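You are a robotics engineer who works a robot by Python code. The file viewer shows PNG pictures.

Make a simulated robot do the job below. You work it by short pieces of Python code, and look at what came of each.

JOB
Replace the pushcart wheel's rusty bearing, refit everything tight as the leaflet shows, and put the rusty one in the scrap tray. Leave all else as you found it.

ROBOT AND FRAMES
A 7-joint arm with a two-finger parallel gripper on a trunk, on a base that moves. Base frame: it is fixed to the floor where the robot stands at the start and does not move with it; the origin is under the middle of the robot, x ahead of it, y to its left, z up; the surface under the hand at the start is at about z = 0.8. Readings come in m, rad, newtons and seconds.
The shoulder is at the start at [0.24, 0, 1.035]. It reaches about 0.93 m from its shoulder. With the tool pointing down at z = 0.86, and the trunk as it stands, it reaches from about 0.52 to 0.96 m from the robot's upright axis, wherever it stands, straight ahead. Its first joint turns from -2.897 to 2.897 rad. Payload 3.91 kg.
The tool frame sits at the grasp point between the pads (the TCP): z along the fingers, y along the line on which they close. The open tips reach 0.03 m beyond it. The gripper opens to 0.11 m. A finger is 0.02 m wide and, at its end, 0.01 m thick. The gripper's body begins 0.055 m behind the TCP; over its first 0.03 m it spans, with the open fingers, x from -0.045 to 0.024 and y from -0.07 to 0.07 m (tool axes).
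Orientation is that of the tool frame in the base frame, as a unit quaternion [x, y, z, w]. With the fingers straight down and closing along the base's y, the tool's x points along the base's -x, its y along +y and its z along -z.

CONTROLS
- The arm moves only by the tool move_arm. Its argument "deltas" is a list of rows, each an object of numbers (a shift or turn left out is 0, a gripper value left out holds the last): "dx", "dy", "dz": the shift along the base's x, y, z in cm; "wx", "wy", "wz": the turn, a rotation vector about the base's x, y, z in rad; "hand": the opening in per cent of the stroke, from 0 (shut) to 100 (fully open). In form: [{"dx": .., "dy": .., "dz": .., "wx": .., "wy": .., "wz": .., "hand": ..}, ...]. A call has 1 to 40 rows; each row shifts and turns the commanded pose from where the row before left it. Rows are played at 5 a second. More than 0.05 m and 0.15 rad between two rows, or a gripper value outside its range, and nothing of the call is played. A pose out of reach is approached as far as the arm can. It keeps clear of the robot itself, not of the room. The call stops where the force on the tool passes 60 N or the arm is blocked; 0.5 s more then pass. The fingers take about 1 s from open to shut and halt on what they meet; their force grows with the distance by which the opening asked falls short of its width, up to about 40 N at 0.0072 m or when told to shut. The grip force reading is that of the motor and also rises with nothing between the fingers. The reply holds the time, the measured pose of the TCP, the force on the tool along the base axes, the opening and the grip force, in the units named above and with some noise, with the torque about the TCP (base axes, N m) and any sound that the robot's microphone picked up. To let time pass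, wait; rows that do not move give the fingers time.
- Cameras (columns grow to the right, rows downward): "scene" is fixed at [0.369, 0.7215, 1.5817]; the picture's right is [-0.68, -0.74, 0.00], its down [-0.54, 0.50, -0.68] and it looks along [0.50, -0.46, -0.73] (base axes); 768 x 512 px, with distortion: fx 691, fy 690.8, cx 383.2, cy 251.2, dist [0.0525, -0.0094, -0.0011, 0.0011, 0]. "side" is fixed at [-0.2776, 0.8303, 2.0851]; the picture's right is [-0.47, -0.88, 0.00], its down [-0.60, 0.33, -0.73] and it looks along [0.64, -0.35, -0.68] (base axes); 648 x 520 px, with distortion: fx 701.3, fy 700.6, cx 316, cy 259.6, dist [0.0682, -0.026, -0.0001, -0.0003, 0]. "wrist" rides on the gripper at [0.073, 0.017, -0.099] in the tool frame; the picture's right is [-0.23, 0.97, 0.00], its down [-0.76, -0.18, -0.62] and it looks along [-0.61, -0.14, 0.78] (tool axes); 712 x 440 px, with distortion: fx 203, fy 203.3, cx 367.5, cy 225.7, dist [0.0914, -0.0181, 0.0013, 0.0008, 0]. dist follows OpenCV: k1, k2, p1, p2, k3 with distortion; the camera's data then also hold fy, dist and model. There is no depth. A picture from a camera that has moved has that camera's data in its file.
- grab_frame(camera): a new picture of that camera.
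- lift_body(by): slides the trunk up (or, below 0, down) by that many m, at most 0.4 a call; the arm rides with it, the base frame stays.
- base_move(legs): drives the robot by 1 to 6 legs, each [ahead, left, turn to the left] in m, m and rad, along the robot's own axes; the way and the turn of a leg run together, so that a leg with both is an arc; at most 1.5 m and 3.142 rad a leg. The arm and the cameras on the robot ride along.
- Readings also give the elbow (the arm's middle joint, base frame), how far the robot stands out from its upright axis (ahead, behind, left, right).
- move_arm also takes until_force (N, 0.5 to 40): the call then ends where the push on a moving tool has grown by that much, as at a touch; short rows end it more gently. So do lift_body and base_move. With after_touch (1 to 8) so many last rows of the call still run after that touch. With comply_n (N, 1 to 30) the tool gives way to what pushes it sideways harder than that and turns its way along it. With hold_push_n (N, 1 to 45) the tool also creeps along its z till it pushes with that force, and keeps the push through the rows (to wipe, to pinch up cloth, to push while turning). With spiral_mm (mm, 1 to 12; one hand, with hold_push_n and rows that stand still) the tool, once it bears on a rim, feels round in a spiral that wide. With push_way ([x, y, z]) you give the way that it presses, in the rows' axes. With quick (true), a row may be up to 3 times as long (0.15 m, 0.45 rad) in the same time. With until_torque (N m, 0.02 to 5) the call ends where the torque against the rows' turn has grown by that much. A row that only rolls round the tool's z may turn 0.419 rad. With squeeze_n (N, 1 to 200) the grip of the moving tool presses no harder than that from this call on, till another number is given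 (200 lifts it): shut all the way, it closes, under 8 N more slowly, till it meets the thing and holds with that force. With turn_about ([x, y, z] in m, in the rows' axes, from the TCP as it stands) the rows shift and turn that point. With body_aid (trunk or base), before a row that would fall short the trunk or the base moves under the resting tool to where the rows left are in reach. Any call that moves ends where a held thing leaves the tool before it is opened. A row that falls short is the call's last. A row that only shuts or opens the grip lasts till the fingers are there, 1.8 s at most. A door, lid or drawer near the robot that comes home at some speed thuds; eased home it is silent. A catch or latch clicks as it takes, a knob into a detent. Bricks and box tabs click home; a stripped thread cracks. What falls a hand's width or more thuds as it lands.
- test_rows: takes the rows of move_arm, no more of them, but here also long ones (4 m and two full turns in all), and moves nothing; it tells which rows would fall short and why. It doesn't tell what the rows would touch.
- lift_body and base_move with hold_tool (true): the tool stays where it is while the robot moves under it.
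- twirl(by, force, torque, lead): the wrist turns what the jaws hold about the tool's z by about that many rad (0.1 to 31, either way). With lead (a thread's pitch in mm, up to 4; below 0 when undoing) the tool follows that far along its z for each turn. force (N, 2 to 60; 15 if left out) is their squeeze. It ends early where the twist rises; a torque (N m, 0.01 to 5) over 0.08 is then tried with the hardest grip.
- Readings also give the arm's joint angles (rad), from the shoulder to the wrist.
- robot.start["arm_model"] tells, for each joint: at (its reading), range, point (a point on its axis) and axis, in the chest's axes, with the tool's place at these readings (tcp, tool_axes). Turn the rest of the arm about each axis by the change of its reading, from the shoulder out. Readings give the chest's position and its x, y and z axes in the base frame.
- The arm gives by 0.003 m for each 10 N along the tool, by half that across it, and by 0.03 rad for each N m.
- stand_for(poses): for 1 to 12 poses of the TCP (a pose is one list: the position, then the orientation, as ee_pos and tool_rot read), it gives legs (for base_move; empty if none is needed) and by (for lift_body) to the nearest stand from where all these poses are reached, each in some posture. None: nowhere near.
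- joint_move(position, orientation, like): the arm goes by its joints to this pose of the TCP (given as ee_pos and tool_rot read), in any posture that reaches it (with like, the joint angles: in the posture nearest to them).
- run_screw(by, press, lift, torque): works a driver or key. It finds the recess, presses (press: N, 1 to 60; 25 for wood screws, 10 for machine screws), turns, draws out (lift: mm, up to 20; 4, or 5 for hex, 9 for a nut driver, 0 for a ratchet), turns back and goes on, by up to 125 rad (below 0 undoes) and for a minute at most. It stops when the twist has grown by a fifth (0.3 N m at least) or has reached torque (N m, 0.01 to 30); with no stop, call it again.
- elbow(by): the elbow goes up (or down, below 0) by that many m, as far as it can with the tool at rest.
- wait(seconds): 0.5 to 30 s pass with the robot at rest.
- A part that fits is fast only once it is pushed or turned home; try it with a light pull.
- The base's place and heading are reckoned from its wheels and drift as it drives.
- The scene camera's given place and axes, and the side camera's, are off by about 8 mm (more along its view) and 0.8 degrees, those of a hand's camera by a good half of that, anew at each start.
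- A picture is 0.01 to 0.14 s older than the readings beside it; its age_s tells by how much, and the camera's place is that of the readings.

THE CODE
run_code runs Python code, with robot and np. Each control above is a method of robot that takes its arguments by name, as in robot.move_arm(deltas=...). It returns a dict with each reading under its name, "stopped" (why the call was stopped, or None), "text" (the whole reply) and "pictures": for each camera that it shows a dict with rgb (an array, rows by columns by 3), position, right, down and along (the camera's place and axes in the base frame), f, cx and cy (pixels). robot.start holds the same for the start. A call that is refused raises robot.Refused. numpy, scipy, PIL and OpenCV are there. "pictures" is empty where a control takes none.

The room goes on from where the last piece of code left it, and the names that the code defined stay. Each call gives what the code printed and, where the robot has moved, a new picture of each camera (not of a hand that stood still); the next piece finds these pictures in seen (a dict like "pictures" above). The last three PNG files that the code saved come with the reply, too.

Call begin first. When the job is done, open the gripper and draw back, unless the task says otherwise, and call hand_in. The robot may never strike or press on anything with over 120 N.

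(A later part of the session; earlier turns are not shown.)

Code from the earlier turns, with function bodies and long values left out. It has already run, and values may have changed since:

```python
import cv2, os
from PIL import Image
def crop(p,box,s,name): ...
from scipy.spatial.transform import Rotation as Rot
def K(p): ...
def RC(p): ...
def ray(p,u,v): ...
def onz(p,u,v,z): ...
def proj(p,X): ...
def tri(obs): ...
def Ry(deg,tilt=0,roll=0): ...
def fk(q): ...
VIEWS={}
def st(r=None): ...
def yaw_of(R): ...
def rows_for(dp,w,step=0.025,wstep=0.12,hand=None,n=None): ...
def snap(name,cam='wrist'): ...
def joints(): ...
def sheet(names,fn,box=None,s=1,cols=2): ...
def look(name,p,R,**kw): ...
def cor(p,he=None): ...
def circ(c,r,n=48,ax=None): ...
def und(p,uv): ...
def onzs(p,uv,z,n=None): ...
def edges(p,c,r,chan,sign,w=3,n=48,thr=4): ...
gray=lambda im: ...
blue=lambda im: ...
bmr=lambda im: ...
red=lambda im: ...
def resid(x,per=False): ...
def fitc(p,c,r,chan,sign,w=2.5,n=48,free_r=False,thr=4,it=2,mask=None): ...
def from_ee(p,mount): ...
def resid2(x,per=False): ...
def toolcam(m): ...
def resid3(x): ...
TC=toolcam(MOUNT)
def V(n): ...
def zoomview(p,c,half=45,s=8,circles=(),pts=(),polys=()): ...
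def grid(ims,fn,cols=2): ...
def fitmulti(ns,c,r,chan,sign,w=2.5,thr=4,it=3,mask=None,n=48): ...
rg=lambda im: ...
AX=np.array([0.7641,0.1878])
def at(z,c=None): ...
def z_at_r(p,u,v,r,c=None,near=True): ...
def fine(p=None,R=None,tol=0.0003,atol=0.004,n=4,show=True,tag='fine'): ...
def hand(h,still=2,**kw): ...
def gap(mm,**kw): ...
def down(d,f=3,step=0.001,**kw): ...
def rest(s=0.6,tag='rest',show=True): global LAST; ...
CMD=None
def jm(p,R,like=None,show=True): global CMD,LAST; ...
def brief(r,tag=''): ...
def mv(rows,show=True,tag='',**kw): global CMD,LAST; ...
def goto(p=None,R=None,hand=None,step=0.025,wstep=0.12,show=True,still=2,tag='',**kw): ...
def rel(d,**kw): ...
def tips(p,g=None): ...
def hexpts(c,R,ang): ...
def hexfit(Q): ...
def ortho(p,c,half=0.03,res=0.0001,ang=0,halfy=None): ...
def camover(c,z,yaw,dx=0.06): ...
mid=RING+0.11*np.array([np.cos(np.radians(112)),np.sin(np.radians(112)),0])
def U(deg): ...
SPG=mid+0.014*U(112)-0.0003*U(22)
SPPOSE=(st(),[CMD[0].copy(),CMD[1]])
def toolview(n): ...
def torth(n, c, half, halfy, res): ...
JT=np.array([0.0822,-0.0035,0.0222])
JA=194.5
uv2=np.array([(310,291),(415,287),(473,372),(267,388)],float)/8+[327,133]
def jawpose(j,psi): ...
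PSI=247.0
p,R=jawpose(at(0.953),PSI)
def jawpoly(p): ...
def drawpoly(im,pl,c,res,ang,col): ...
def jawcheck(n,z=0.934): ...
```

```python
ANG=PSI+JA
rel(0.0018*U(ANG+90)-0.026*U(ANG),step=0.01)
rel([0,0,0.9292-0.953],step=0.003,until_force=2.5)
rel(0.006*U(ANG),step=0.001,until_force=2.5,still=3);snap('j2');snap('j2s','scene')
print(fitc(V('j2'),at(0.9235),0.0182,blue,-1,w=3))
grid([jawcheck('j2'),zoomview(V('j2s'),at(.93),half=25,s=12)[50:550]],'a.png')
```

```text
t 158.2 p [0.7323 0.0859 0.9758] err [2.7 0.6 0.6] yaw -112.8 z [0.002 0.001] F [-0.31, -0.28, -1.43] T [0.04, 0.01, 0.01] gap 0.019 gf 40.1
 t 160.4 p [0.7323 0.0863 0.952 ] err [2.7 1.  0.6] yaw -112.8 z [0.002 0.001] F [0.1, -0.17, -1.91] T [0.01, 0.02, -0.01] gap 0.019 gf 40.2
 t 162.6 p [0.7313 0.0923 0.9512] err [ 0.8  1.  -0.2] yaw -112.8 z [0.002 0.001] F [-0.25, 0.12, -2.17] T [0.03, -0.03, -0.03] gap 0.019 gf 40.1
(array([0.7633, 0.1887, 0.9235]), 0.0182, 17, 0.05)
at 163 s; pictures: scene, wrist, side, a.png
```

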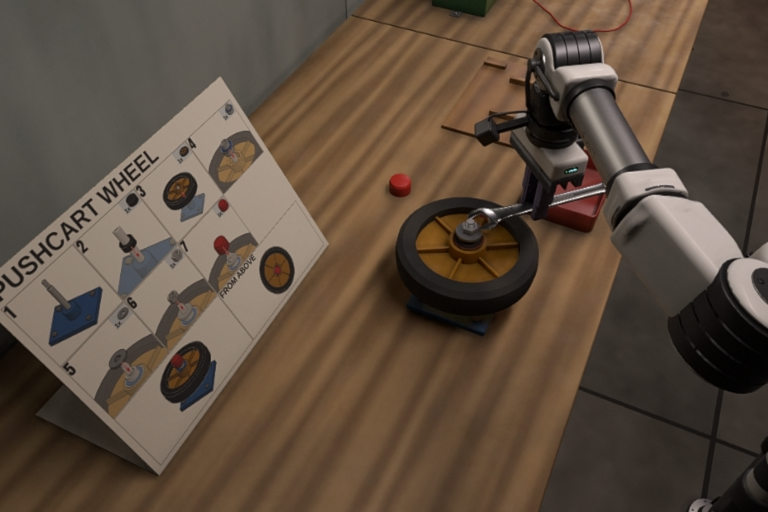

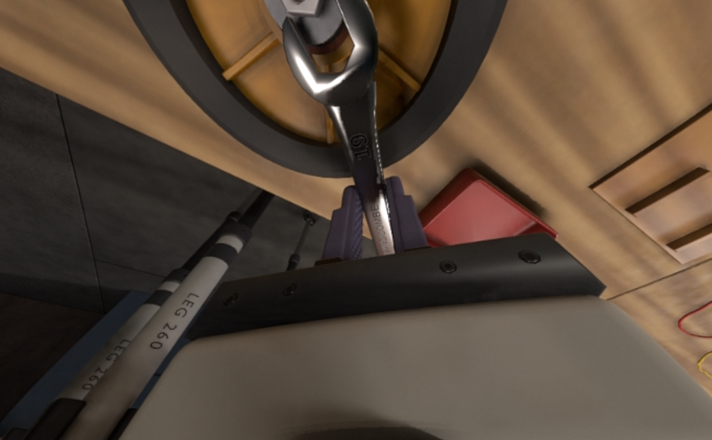

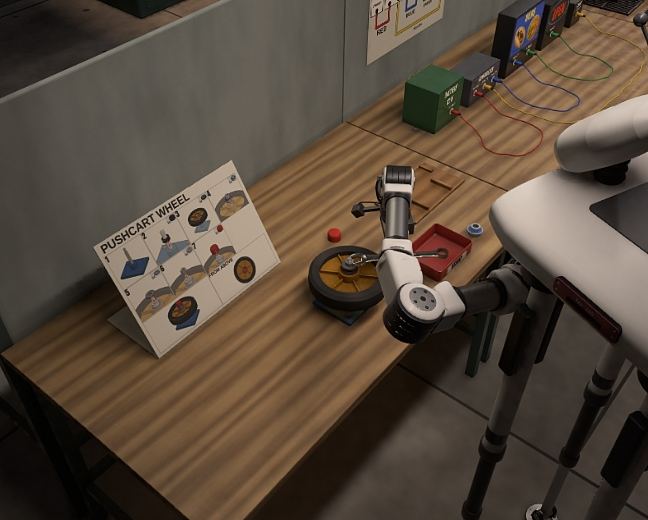

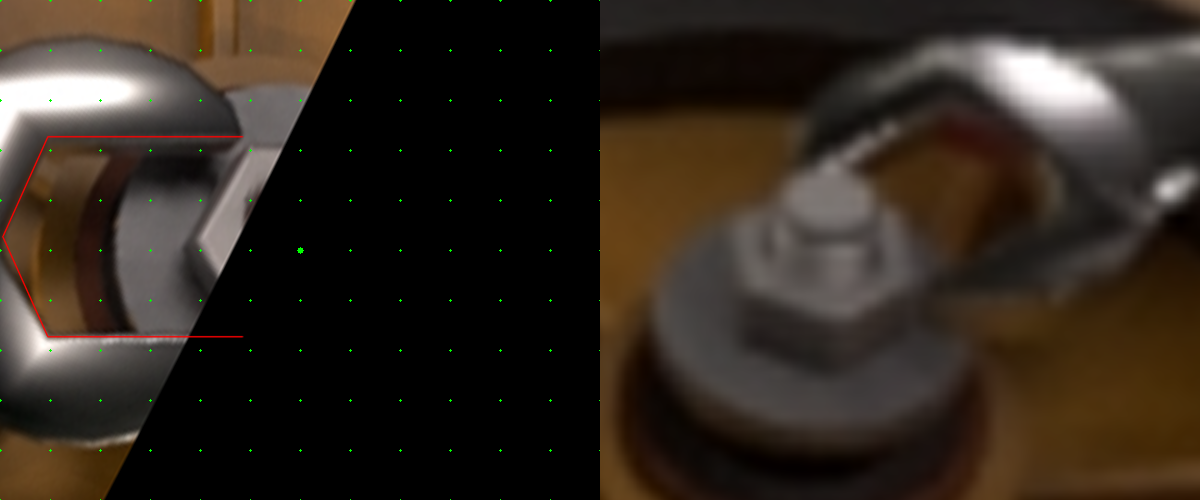

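```python
rel(0.021*U(ANG)-0.0003*U(ANG+90),step=0.001,until_force=4,still=0);rest();snap('j3');snap('j3s','scene')
grid([jawcheck('j3'),zoomview(V('j3s'),at(.93),half=25,s=12)[50:550]],'a.png')
```

```text
t 166.7 p [0.7343 0.1042 0.9501] err [ 1.7 -0.3 -1.3] yaw -112.7 z [-0.001  0.002] F [-0.6, 0.4, -2.0] T [0.02, -0.01, 0.06] gap 0.019 gf 39.7
   >> stopped in row 18: the force on the tool changed by as much as was asked; the commanded pose now lies on the row's line, as far along as the tool got
rest t 167.3 p [0.7344 0.1041 0.9503] err [ 1.8 -0.4 -1.1] yaw -112.6 z [-0.005  0.004] F [-1.55, 0.77, -2.28] T [0.04, 0.04, 0.22] gap 0.019 gf 40.2
at 167 s; pictures: scene, wrist, side, a.png
```

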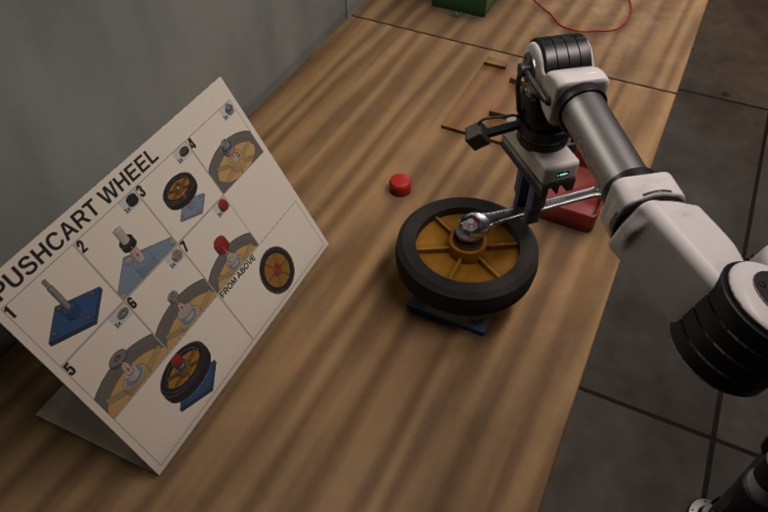

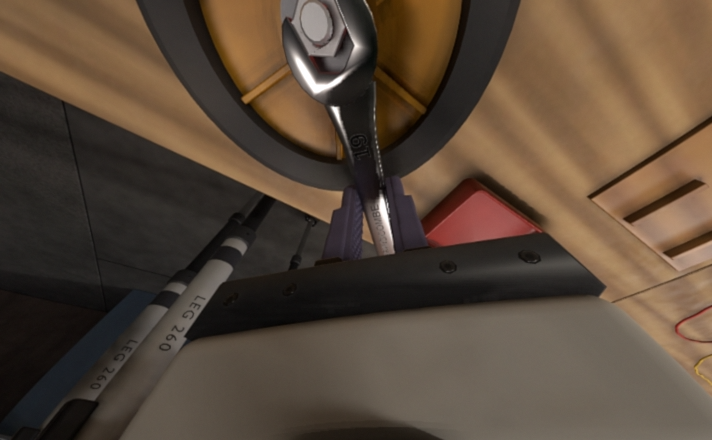

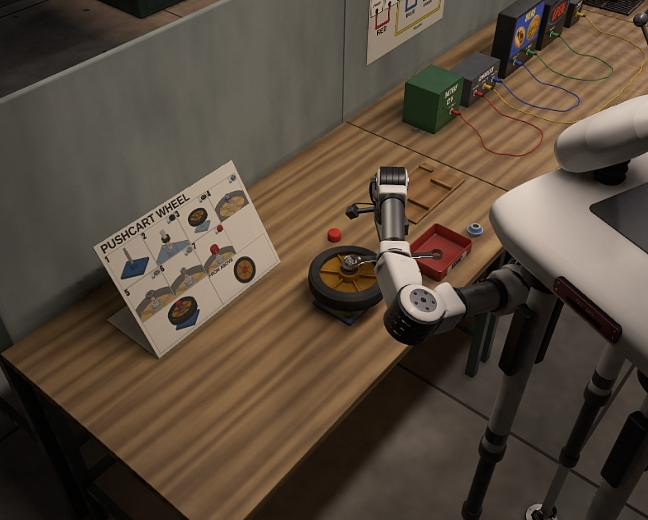

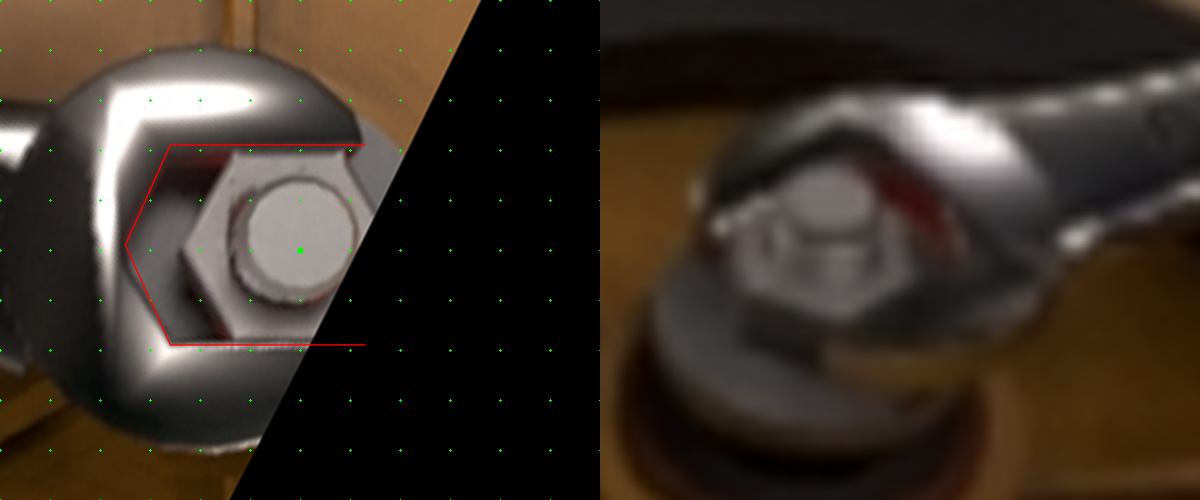

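```python
rel(0.0004*U(ANG+90),still=2)
rel(0.007*U(ANG),step=0.0007,until_force=6,still=0);rest();snap('j3');snap('j3s','scene')
grid([jawcheck('j3'),zoomview(V('j3s'),at(.93),half=25,s=12)[50:550]],'a.png')
```

```text
t 167.9 p [0.734  0.1041 0.9506] err [ 1.8 -0.4 -0.8] yaw -112.8 z [-0.002  0.003] F [-1.79, 0.2, -2.3] T [0.01, 0.06, 0.12] gap 0.019 gf 40.0
 t 170.5 p [0.7343 0.1097 0.9515] err [ 1.3 -0.2  0.1] yaw -112.8 z [-0.003  0.001] F [-1.0, -0.3, -3.4] T [-0.04, 0.04, 0.0] gap 0.019 gf 40.0
   >> stopped in row 10: the force on the tool changed by as much as was asked; the commanded pose now lies on the row's line, as far along as the tool got
rest t 171.1 p [0.7344 0.1096 0.9514] err [ 1.4 -0.3 -0. ] yaw -112.7 z [-0.006 -0.002] F [-1.22, -1.74, -1.29] T [0.03, 0.04, 0.08] gap 0.019 gf 39.7
at 171 s; pictures: scene, wrist, side, a.png
```

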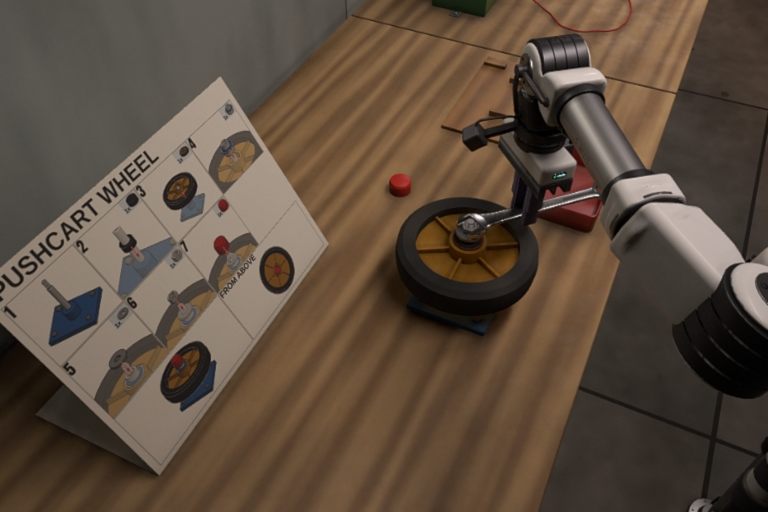

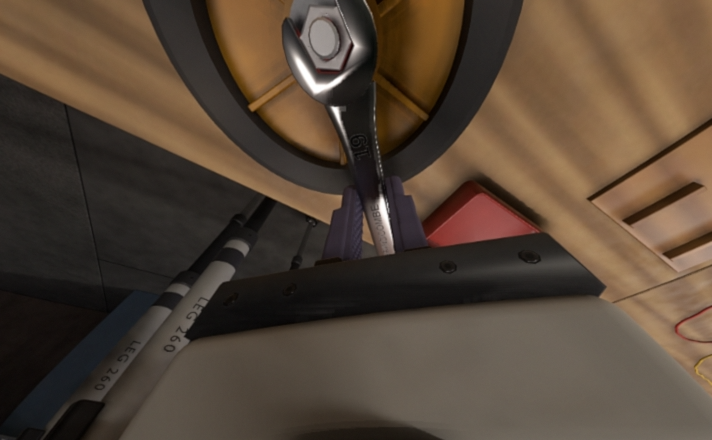

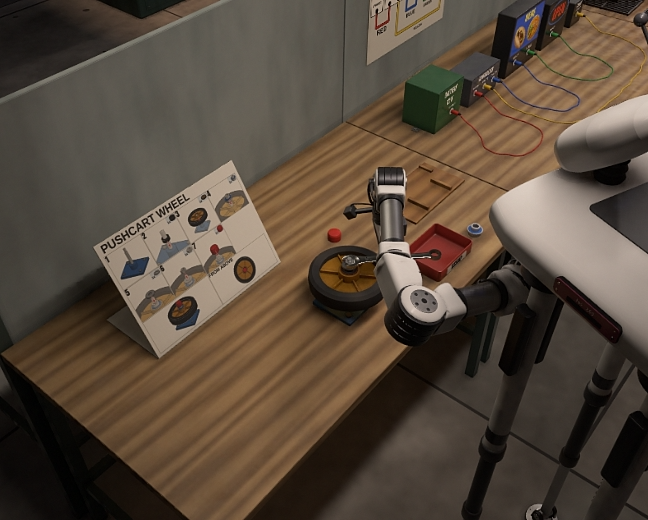

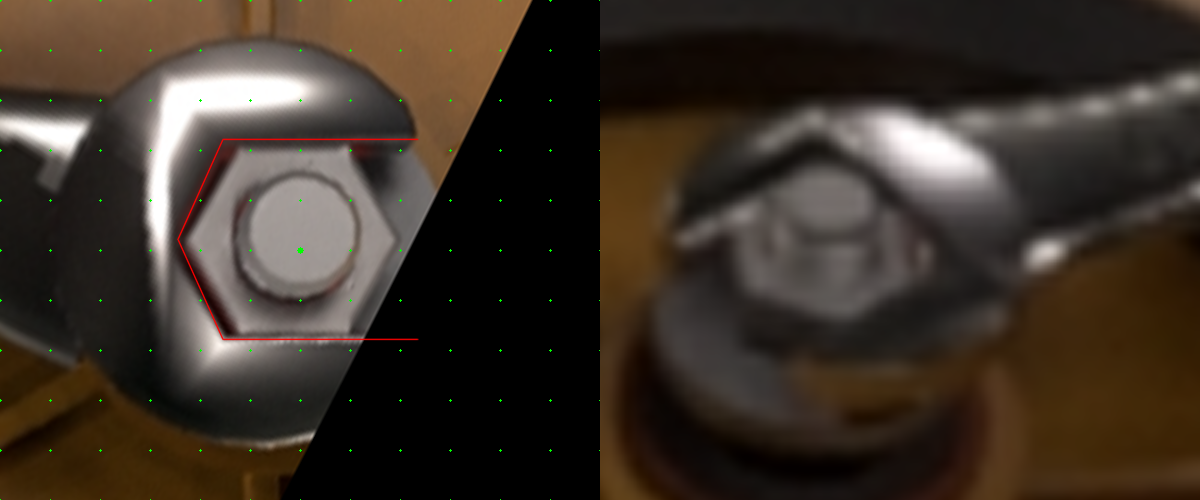

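```python
rel([0,0,-0.0008],still=2)
def nut_torque(r):
    p,R=st(r);F=np.array(r.get('mean force',r['ft_force']));T=np.array(r['ft_torque']);d=p[:2]-AX
    return T[2]+d[0]*F[1]-d[1]*F[0],F,T
def swing(dt,dh=None,n=2,still=2,radial=0.0,**kw):
    dh=dt if dh is None else dh
    p,R=CMD;rows=[];c=np.r_[PIV,p[2]]
    for i in range(n):
        v=Rot.from_euler('z',dt/n,degrees=True).apply(p-c);v=v*(1+radial/n/np.linalg.norm(v));q=c+v
        rows+=rows_for(q-p,[0,0,np.radians(dh/n)],n=1);p=q
    r=mv(rows+[{} for _ in range(still)],show=False,**kw)
    M,F,T=nut_torque(r);pm,Rm=st(r);d=pm[:2]-AX;u=d/np.linalg.norm(d)
    extra=[l for l in r['text'].split('\n') if l.startswith(('heard','stopped'))]
    print('yaw %.1f pos %.1f r %.4f z %.4f | M %.2f Ftan %.1f Frad %.1f Fz %.1f Tz %.2f Txy %s gap %.4f'%(yaw_of(Rm)%360,np.degrees(np.arctan2(d[1],d[0]))%360,np.linalg.norm(d),pm[2],M,u[0]*F[1]-u[1]*F[0],u@F[:2],F[2],T[2],T[:2],r['finger_gap']),extra)
    return M,F,T,r
PIV=(CMD[0]+CMD[1].apply(JT))[:2];print(PIV)
T=np.zeros(3);peak=0
for i in range(12):
    M,F,T,r=swing(1.2,1.2 if T[2]>-0.3 else 0.3)
    if np.linalg.norm(F)>42 or r['stopped'] or (peak>0.8 and abs(M)<0.5*peak): break
    peak=max(peak,abs(M))
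snap('j4');snap('j4s','scene')
grid([jawcheck('j4'),zoomview(V('j4s'),at(.93),half=25,s=12)[50:550]],'a.png')
```

```text
t 171.8 p [0.7344 0.1096 0.9514] err [ 1.4 -0.3  0.8] yaw -113.0 z [-0.007  0.003] F [-2.05, -2.44, -0.96] T [0.02, 0.06, 0.12] gap 0.019 gf 40.1
[0.7619 0.1869]
yaw 247.7 pos 250.7 r 0.0830 z 0.9491 | M -0.36 Ftan -3.5 Frad 2.3 Fz -1.1 Tz -0.07 Txy [0.17 0.14] gap 0.0190 []
yaw 248.7 pos 251.2 r 0.0830 z 0.9511 | M -0.76 Ftan -5.7 Frad 0.6 Fz -2.9 Tz -0.29 Txy [0.14 0.22] gap 0.0190 []
yaw 249.5 pos 251.3 r 0.0831 z 0.9499 | M -1.01 Ftan -7.3 Frad -1.1 Fz -4.9 Tz -0.41 Txy [0.14 0.3 ] gap 0.0190 []
yaw 250.2 pos 252.7 r 0.0828 z 0.9504 | M -1.20 Ftan -11.6 Frad 0.4 Fz -3.0 Tz -0.24 Txy [0.   0.34] gap 0.0190 []
yaw 251.4 pos 254.2 r 0.0833 z 0.9499 | M -1.20 Ftan -11.8 Frad -0.5 Fz -3.2 Tz -0.21 Txy [-0.03  0.3 ] gap 0.0190 []
yaw 252.9 pos 254.2 r 0.0835 z 0.9503 | M -1.20 Ftan -11.6 Frad 0.0 Fz -3.2 Tz -0.23 Txy [-0.02  0.24] gap 0.0190 []
yaw 253.6 pos 255.3 r 0.0822 z 0.9500 | M -1.18 Ftan -10.0 Frad -0.5 Fz -2.6 Tz -0.35 Txy [0.  0.3] gap 0.0190 []
yaw 254.5 pos 256.7 r 0.0832 z 0.9492 | M -1.14 Ftan -12.0 Frad -0.7 Fz -4.7 Tz -0.14 Txy [0.04 0.24] gap 0.0190 []
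yaw 255.4 pos 257.1 r 0.0832 z 0.9499 | M -1.16 Ftan -11.1 Frad -0.9 Fz -4.6 Tz -0.24 Txy [-0.11  0.29] gap 0.0190 []
yaw 256.8 pos 258.6 r 0.0821 z 0.9498 | M -1.06 Ftan -11.9 Frad 1.3 Fz -4.8 Tz -0.08 Txy [-0.11  0.24] gap 0.0190 []
yaw 258.2 pos 260.3 r 0.0838 z 0.9504 | M -1.09 Ftan -12.8 Frad -0.7 Fz -2.8 Tz -0.02 Txy [-0.01  0.29] gap 0.0190 []
yaw 259.3 pos 261.6 r 0.0838 z 0.9512 | M -1.00 Ftan -11.0 Frad 0.5 Fz -2.7 Tz -0.08 Txy [-0.05  0.22] gap 0.0190 []
at 183 s; pictures: scene, wrist, side, a.png
```

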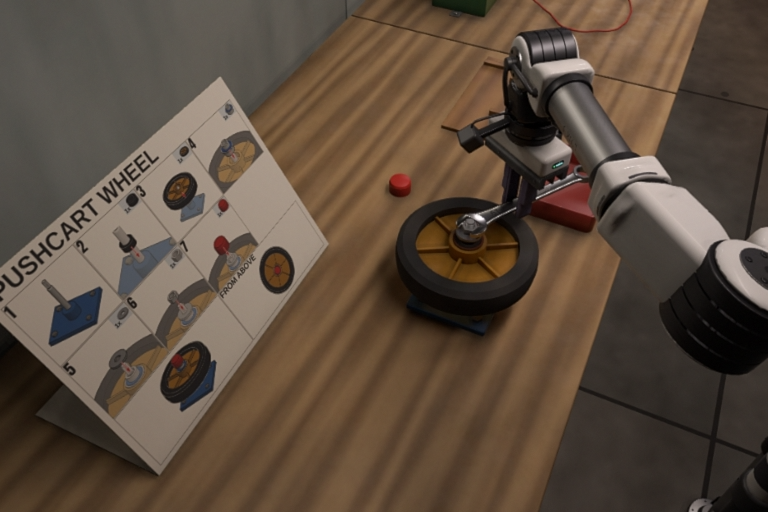

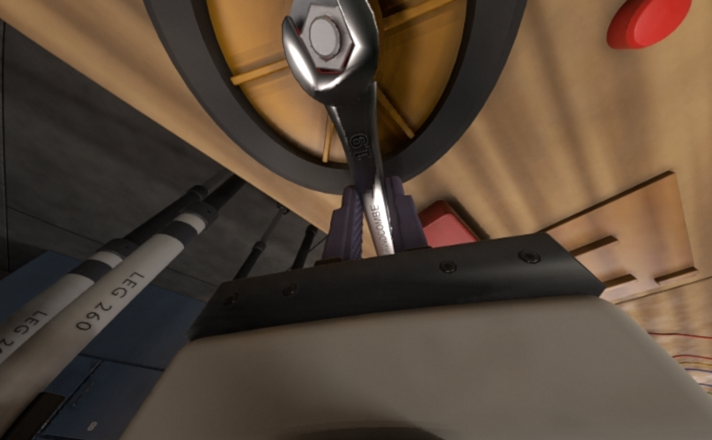

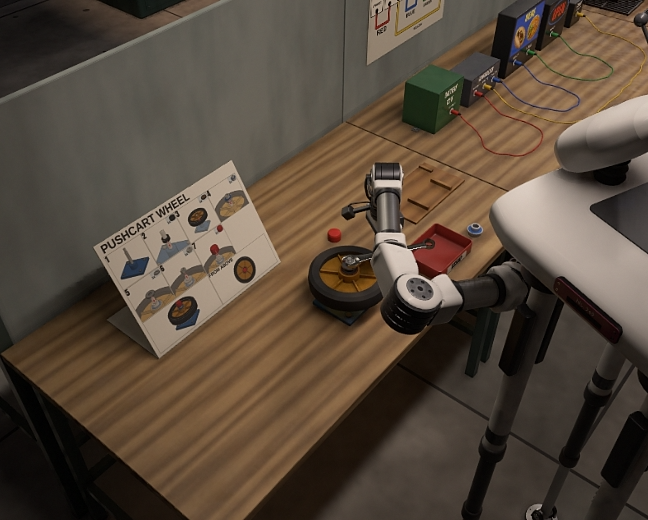

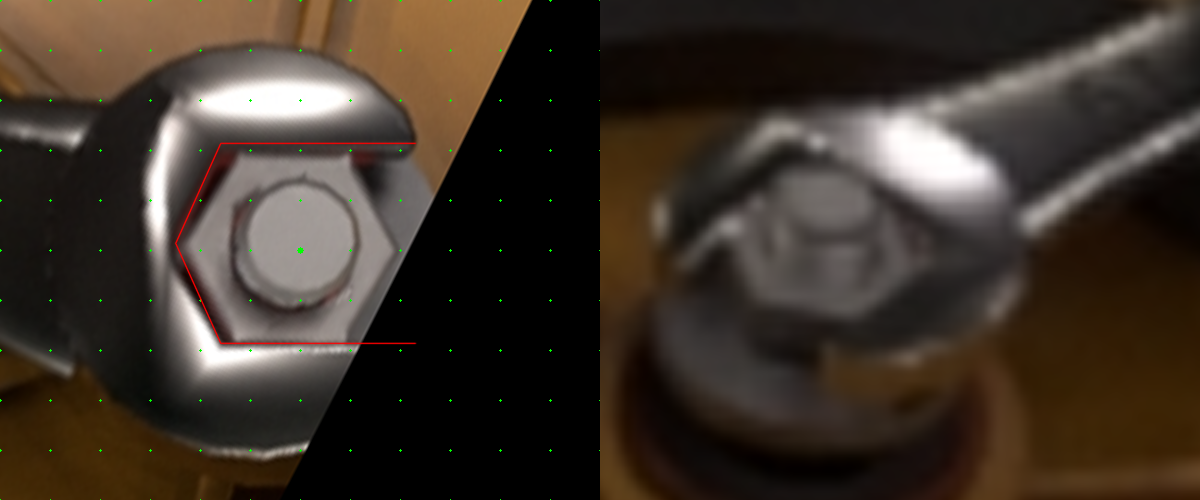

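```python
for i in range(16):
    M,F,T,r=swing(3,3,n=3)
    if np.linalg.norm(F)>30 or r['stopped'] or abs(M)<0.06: break
snap('j5');snap('j5s','scene');joints()
grid([jawcheck('j5'),zoomview(V('j5s'),at(.93),half=25,s=12)[50:550]],'a.png')
```

```text
yaw 262.7 pos 266.1 r 0.0833 z 0.9514 | M -0.73 Ftan -9.7 Frad 0.5 Fz -2.4 Tz 0.08 Txy [-0.01  0.33] gap 0.0190 []
yaw 265.4 pos 267.1 r 0.0844 z 0.9494 | M -0.68 Ftan -8.6 Frad 1.0 Fz -2.4 Tz 0.04 Txy [-0.05  0.28] gap 0.0190 []
yaw 268.5 pos 270.2 r 0.0833 z 0.9501 | M -0.45 Ftan -6.2 Frad -0.8 Fz -3.1 Tz 0.06 Txy [-0.13  0.16] gap 0.0190 []
yaw 271.5 pos 273.0 r 0.0841 z 0.9515 | M -0.31 Ftan -4.2 Frad -0.5 Fz -2.6 Tz 0.04 Txy [-0.1   0.21] gap 0.0190 []
yaw 275.0 pos 276.8 r 0.0829 z 0.9508 | M -0.11 Ftan -3.1 Frad -1.1 Fz -1.2 Tz 0.15 Txy [-0.07  0.18] gap 0.0190 []
yaw 277.9 pos 280.4 r 0.0830 z 0.9508 | M 0.01 Ftan -3.5 Frad 0.8 Fz -2.2 Tz 0.30 Txy [-0.06  0.04] gap 0.0190 []
[-1.627, 1.868, 1.396, 2.119, 1.22, 1.559, -2.225] [0.4538, 0.2558, 1.1463] [0.3349, -0.0881, 1.037] [0.1939, -0.0907, -0.001]
at 189 s; pictures: scene, wrist, side, a.png
```

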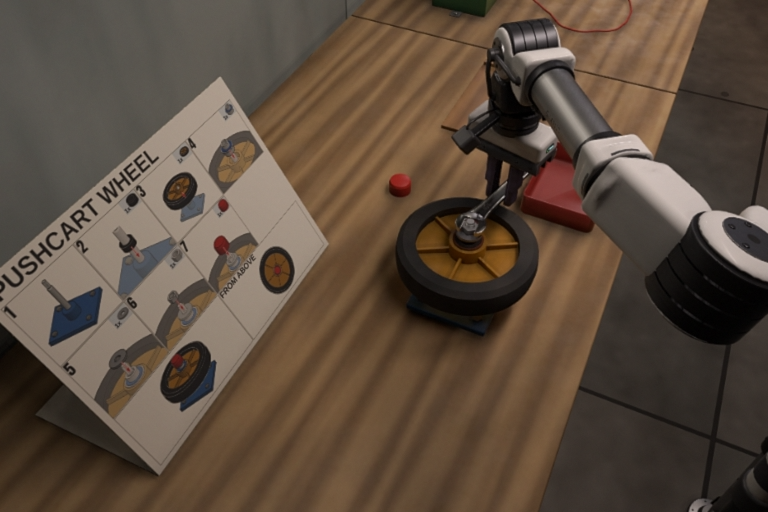

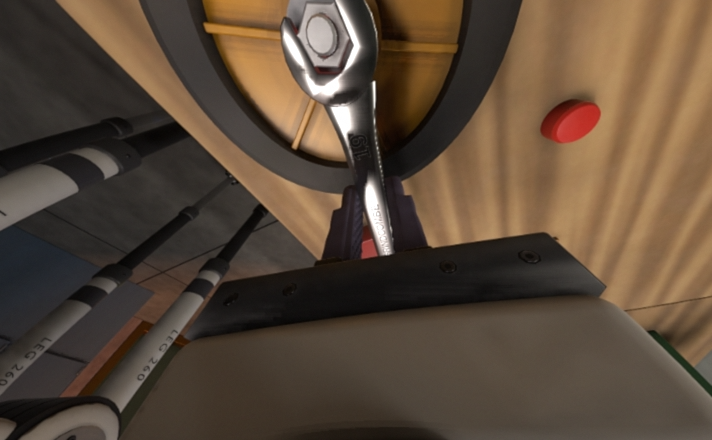

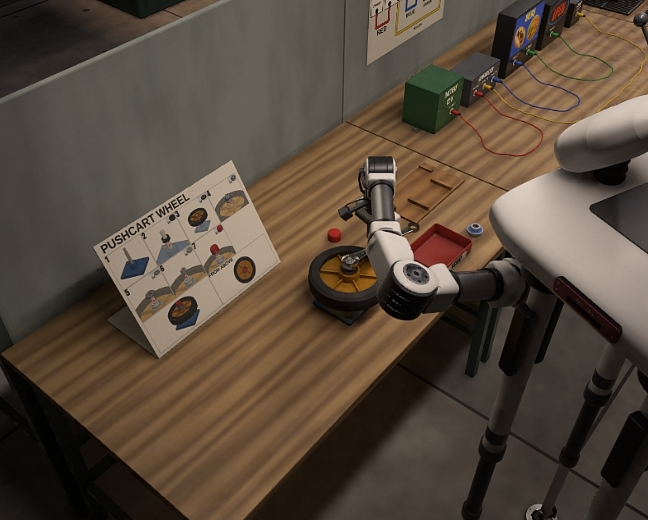

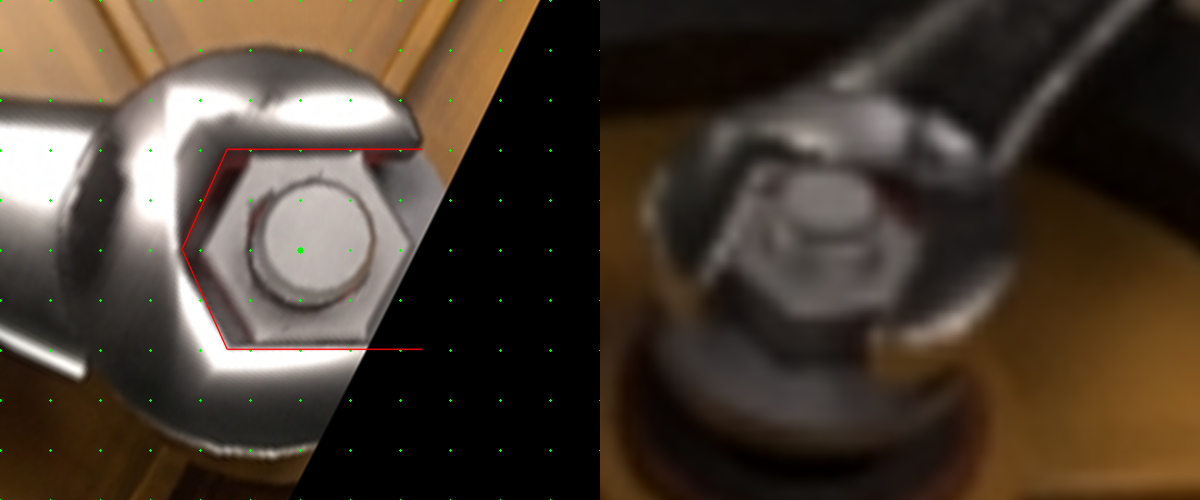

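```python
swing(5,5.6,n=3);swing(5,5,n=3)
PSI=yaw_of(st()[1]);ANG=PSI+JA;NUTANG=ANG%60;print(NUTANG)
rel(-0.028*U(ANG),step=0.002,until_force=8)
rel([0,0,0.06],step=0.015);snap('s10')
Image.fromarray(np.vstack([torth(n,[0.04,0,0.019],0.07,0.025,0.0001) for n in ('s9','s10')])).save('b.png')
```

```text
yaw 283.4 pos 284.9 r 0.0831 z 0.9514 | M -0.11 Ftan -1.8 Frad 0.9 Fz -1.9 Tz 0.04 Txy [0.06 0.05] gap 0.0190 []
yaw 288.7 pos 290.8 r 0.0828 z 0.9514 | M -0.03 Ftan -2.9 Frad 0.9 Fz -2.6 Tz 0.21 Txy [-0.05  0.05] gap 0.0190 []
3.211562969413805
 t 194.9 p [0.8075 0.0867 0.9512] err [-0.4 -0.4  0.6] yaw -71.8 z [0. 0.] F [0.19, -0.15, -1.81] T [0.0, -0.03, 0.0] gap 0.019 gf 40.3
 t 196.2 p [0.81   0.0873 1.0101] err [ 2.1  0.2 -0.5] yaw -71.8 z [0. 0.] F [-0.04, -0.66, -1.22] T [0.02, 0.01, 0.02] gap 0.019 gf 39.7
at 196 s; pictures: scene, wrist, side, b.png
```

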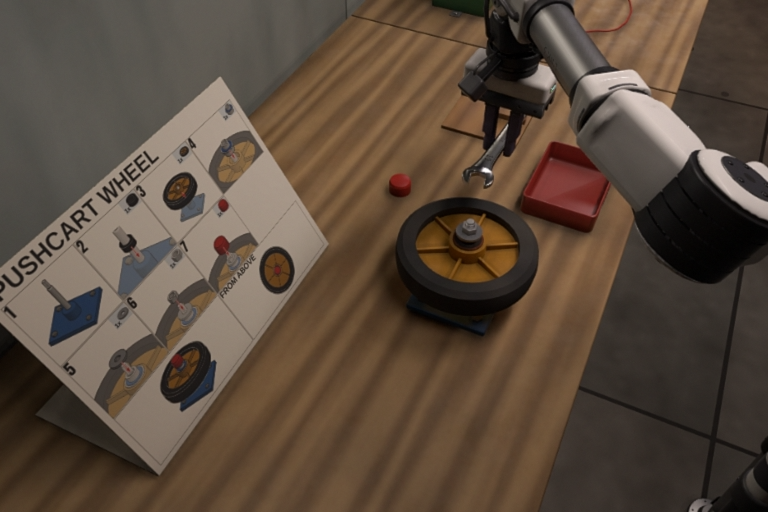

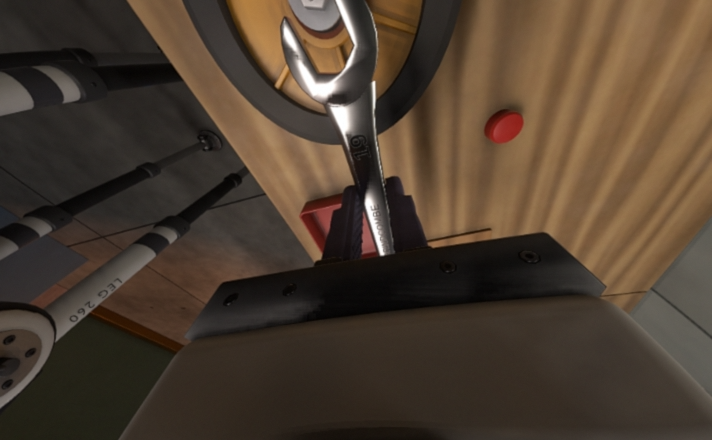

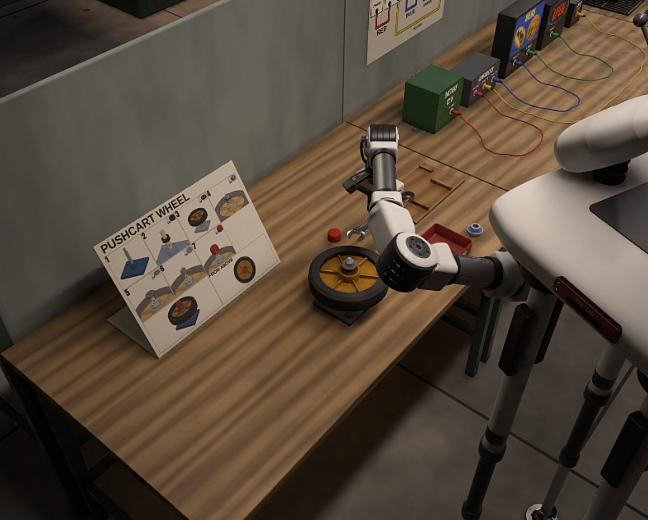

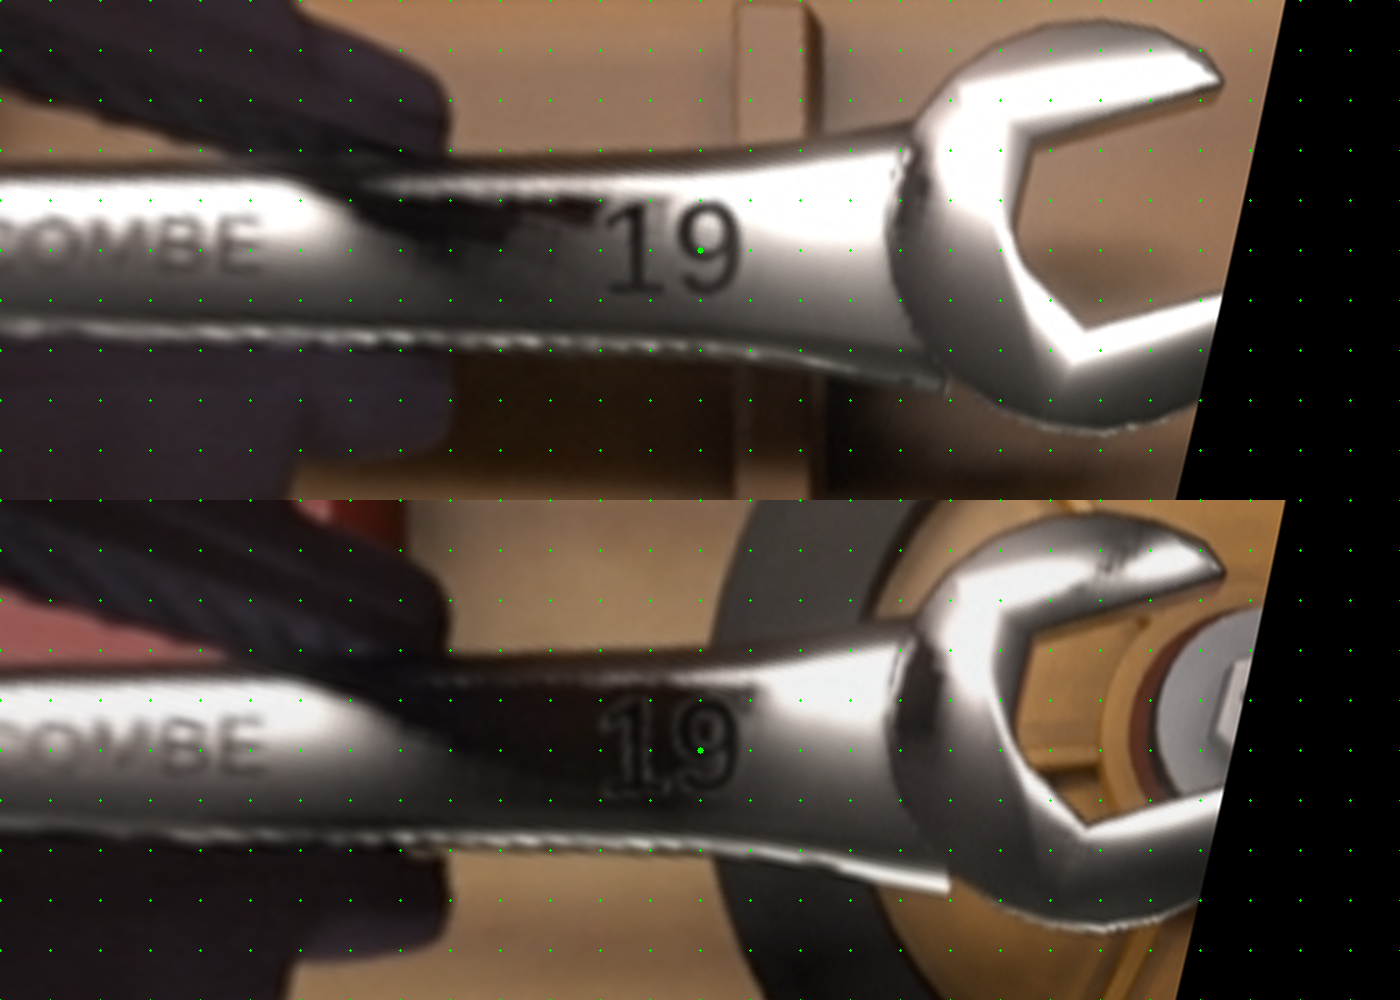

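```python
def spanner_back():
    ps=SPPOSE[0][0]
    goto([ps[0],ps[1],1.0],Ry(292),step=0.02)
    goto([ps[0],ps[1],0.88],step=0.02)
    jm([ps[0],ps[1],0.86],Ry(292))
    e=st()[0]-CMD[0];rel([-e[0],-e[1],0])
    down(0.022,f=3.5);rest()
spanner_back();snap('s11')
```

```text
t 200.4 p [ 1.0044 -0.209   0.9992] err [ 1.4  1.3 -0.8] yaw -68.1 z [0.002 0.006] F [0.74, -0.38, -2.17] T [0.0, 0.03, 0.04] gap 0.019 gf 39.9
 t 202.1 p [ 1.0037 -0.2102  0.8789] err [ 0.7  0.1 -1.1] yaw -68.1 z [0.002 0.003] F [0.18, 0.11, -2.16] T [0.02, 0.01, 0.02] gap 0.019 gf 39.7
jm t 202.8 p [ 1.0026 -0.2095  0.8594] err [-0.4  0.8 -0.6] yaw -68.1 z [0.001 0.004] F [0.5, -0.2, -1.6] T [0.01, -0.02, 0.0] gap 0.019 gf 40.2
 t 203.6 p [ 1.0033 -0.2107  0.8598] err [-0.1  0.4 -0.2] yaw -68.1 z [0.001 0.004] F [0.08, -0.34, -1.6] T [0.03, -0.03, 0.01] gap 0.019 gf 39.6
 t 208.2 p [ 1.0039 -0.211   0.8437] err [0.5 0.1 0. ] yaw -68.2 z [ 0.003 -0.002] F [0.5, 1.0, 0.9] T [0.06, 0.02, -0.01] gap 0.019 gf 39.6
   >> stopped in row 20: the force on the tool changed by as much as was asked; the commanded pose now lies on the row's line, as far along as the tool got
rest t 208.8 p [ 1.0038 -0.2111  0.8437] err [ 0.4 -0.   0. ] yaw -68.2 z [ 0.003 -0.002] F [-0.44, 0.19, -0.11] T [0.05, 0.01, -0.01] gap 0.019 gf 39.4
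at 209 s; pictures: scene, wrist, side
```

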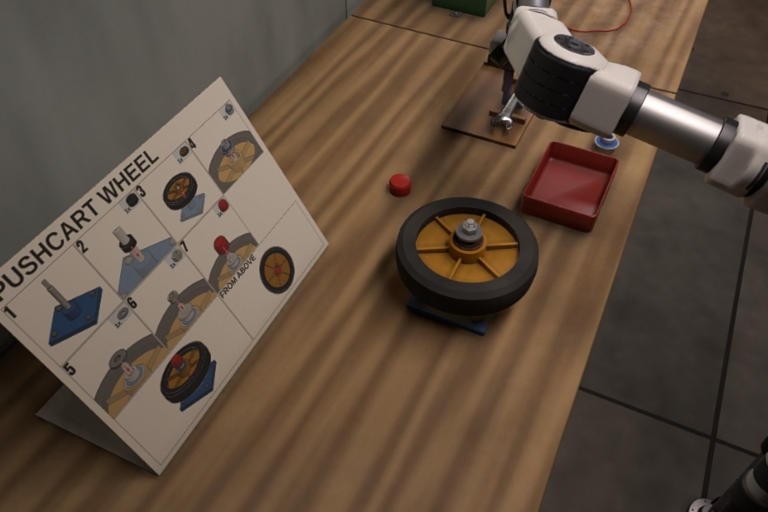

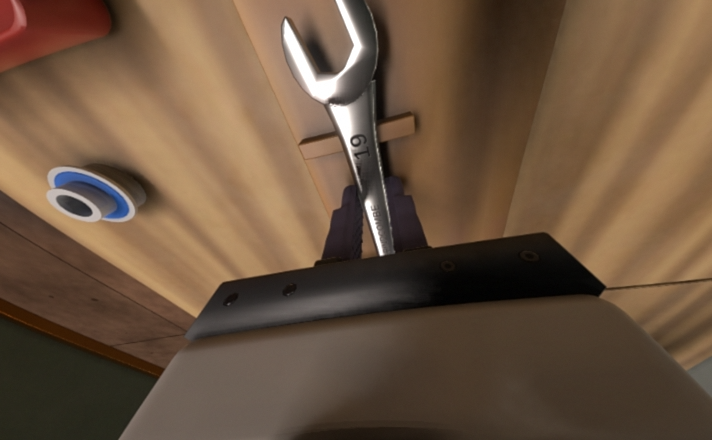

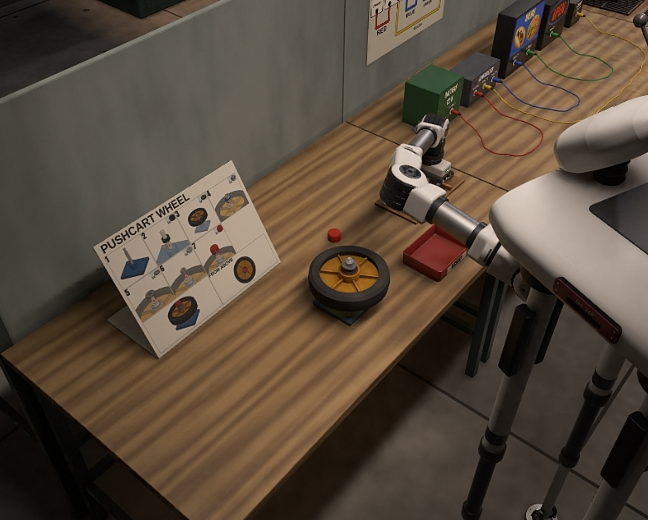

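```python
gap(40);rel([0,0,0.03],step=0.01);snap('s12')
goto([1.0,-0.2,1.01],Ry(230));goto(at(1.01),Ry(183),hand=33)
jm(at(0.985),Ry(183));rest();snap('n4');joints()
def washer_c(n,z=0.9235,c=None): return fitc(V(n),at(z,c),0.0182,blue,-1,w=3)
print(washer_c('n4'))
def topview(n,z,c=None,half=0.03,ang=0): return ortho(V(n),at(z,c),half,0.0001,ang=ang)
im=topview('n4',0.934);drawpoly(im,hexpts(at(.934),.011,NUTANG)[[0,1,2,3,4,5,0]],at(.934),.0001,0,(255,0,0));grid([im],'a.png',1)
```

```text
t 209.9 p [ 1.0038 -0.2111  0.8437] err [ 0.4 -0.   0. ] yaw -68.2 z [ 0.003 -0.002] F [0.24, 0.04, -0.03] T [0.01, -0.01, -0.01] gap 0.0402 gf 0.0
 t 211.2 p [ 1.0031 -0.2096  0.874 ] err [-0.3  1.5  0.3] yaw -68.2 z [ 0.003 -0.002] F [-0.2, -0.11, 0.12] T [0.02, 0.0, -0.01] gap 0.0402 gf 0.0
 t 213.7 p [ 0.9995 -0.2003  1.0086] err [-0.5 -0.3 -1.4] yaw -129.8 z [ 0.004 -0.003] F [-0.03, 0.32, 0.48] T [0.01, -0.01, 0.01] gap 0.0402 gf 0.0
 t 218.2 p [0.7632 0.1845 1.0086] err [-0.9 -3.3 -1.4] yaw -176.9 z [ 0.002 -0.002] F [-0.09, 0.47, -0.14] T [-0.04, -0.01, 0.01] gap 0.0359 gf 0.0
jm t 219.0 p [0.7623 0.187  0.985 ] err [-1.8 -0.8  0. ] yaw -176.9 z [0.002 0.   ] F [0.1, 0.0, -0.4] T [0.0, 0.0, 0.03] gap 0.0359 gf 0.0
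rest t 219.6 p [0.7623 0.1872 0.9851] err [-1.8 -0.6  0.1] yaw -176.9 z [ 0.002 -0.002] F [0.04, -0.27, 0.44] T [0.0, -0.01, -0.01] gap 0.0359 gf 0.0
[-1.723, 1.789, 1.302, 1.976, 1.26, 1.723, -0.363] [0.4171, 0.2619, 1.1264] [0.3358, -0.0881, 1.0374] [0.1939, -0.0907, -0.001]
(array([0.7627, 0.1879, 0.9235]), 0.0182, 48, 0.24)
at 220 s; pictures: scene, wrist, side, a.png
```

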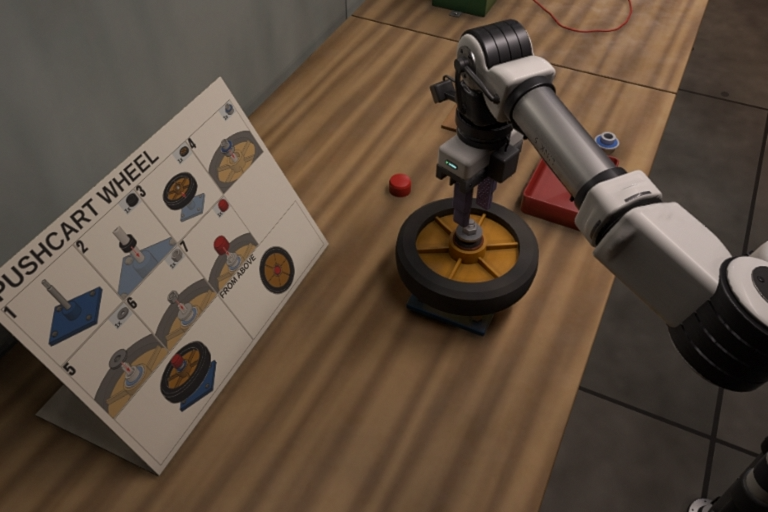

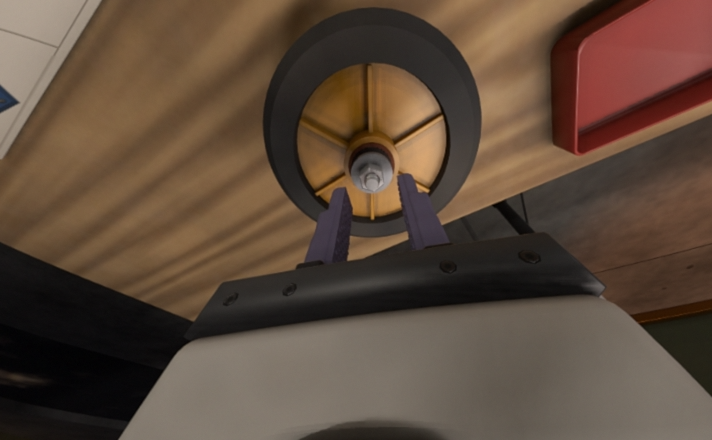

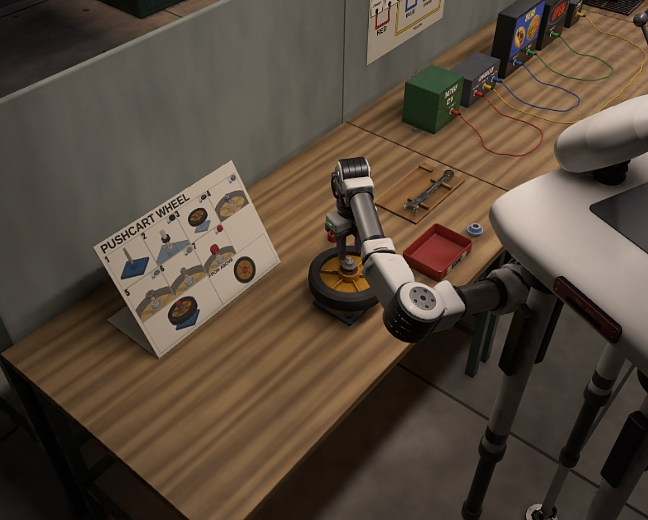

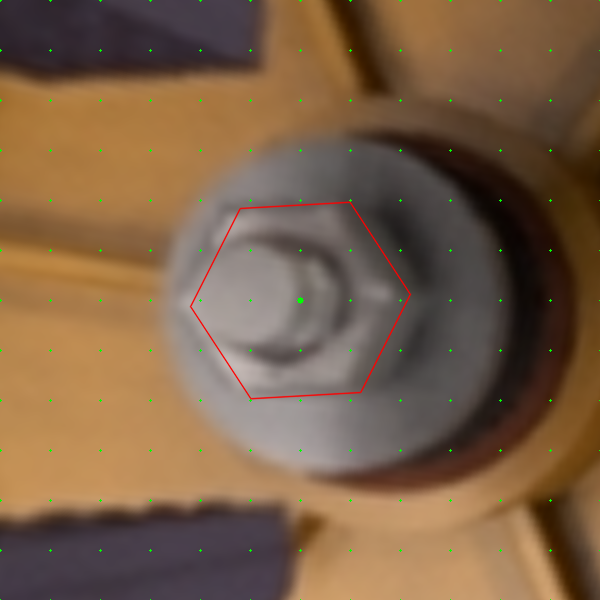

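```python
gap(27);goto(at(0.962),step=0.006);snap('n5');print(washer_c('n5'))
down(0.014,f=3);rest();WZ=st()[0][2];print('washer top TCP',WZ)
rel([0,0,0.0025]);hand(0,still=3,squeeze_n=15);snap('n6')
grid([zoomview(V('n6'),at(.93),half=45,s=8),zoomview(snap('s','scene'),at(.93),half=45,s=8)],'a.png')
```

```text
t 220.7 p [0.7622 0.1872 0.9851] err [-1.9 -0.6  0.1] yaw -176.9 z [ 0.002 -0.002] F [-0.02, -0.09, 0.18] T [-0.02, 0.01, -0.01] gap 0.0273 gf 0.0
 t 222.0 p [0.7628 0.1864 0.9623] err [-1.3 -1.4  0.3] yaw -176.9 z [0.002 0.   ] F [0.06, -0.12, -0.31] T [0.02, 0.0, 0.02] gap 0.0273 gf 0.1
(array([0.764 , 0.1868, 0.9235]), 0.0182, 36, 0.28)
 t 224.7 p [0.7631 0.1867 0.9546] err [-1.  -1.1  0. ] yaw -176.9 z [0.002 0.   ] F [-0.5, 0.1, -2.1] T [0.0, 0.02, -0.01] gap 0.0273 gf 0.0
   >> stopped in row 11: the force on the tool changed by as much as was asked; the commanded pose now lies on the row's line, as far along as the tool got
rest t 225.3 p [0.7631 0.1867 0.9546] err [-1.  -1.1  0. ] yaw -176.9 z [ 0.002 -0.002] F [-0.14, -0.32, 0.21] T [0.01, -0.01, -0.01] gap 0.0273 gf 0.0
washer top TCP 0.9546
 t 226.0 p [0.7636 0.1879 0.9543] err [-0.5  0.1 -2.8] yaw -176.9 z [ 0.002 -0.002] F [0.22, 0.56, 0.03] T [0.02, 0.0, 0.0] gap 0.0273 gf 0.1
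 t 228.1 p [0.7641 0.1884 0.955 ] err [ 0.   0.6 -2.1] yaw -176.9 z [0.002 0.006] F [-0.66, 2.35, 0.13] T [0.05, 0.01, 0.0] gap 0.0186 gf 11.8
at 228 s; pictures: scene, wrist, side, a.png
```

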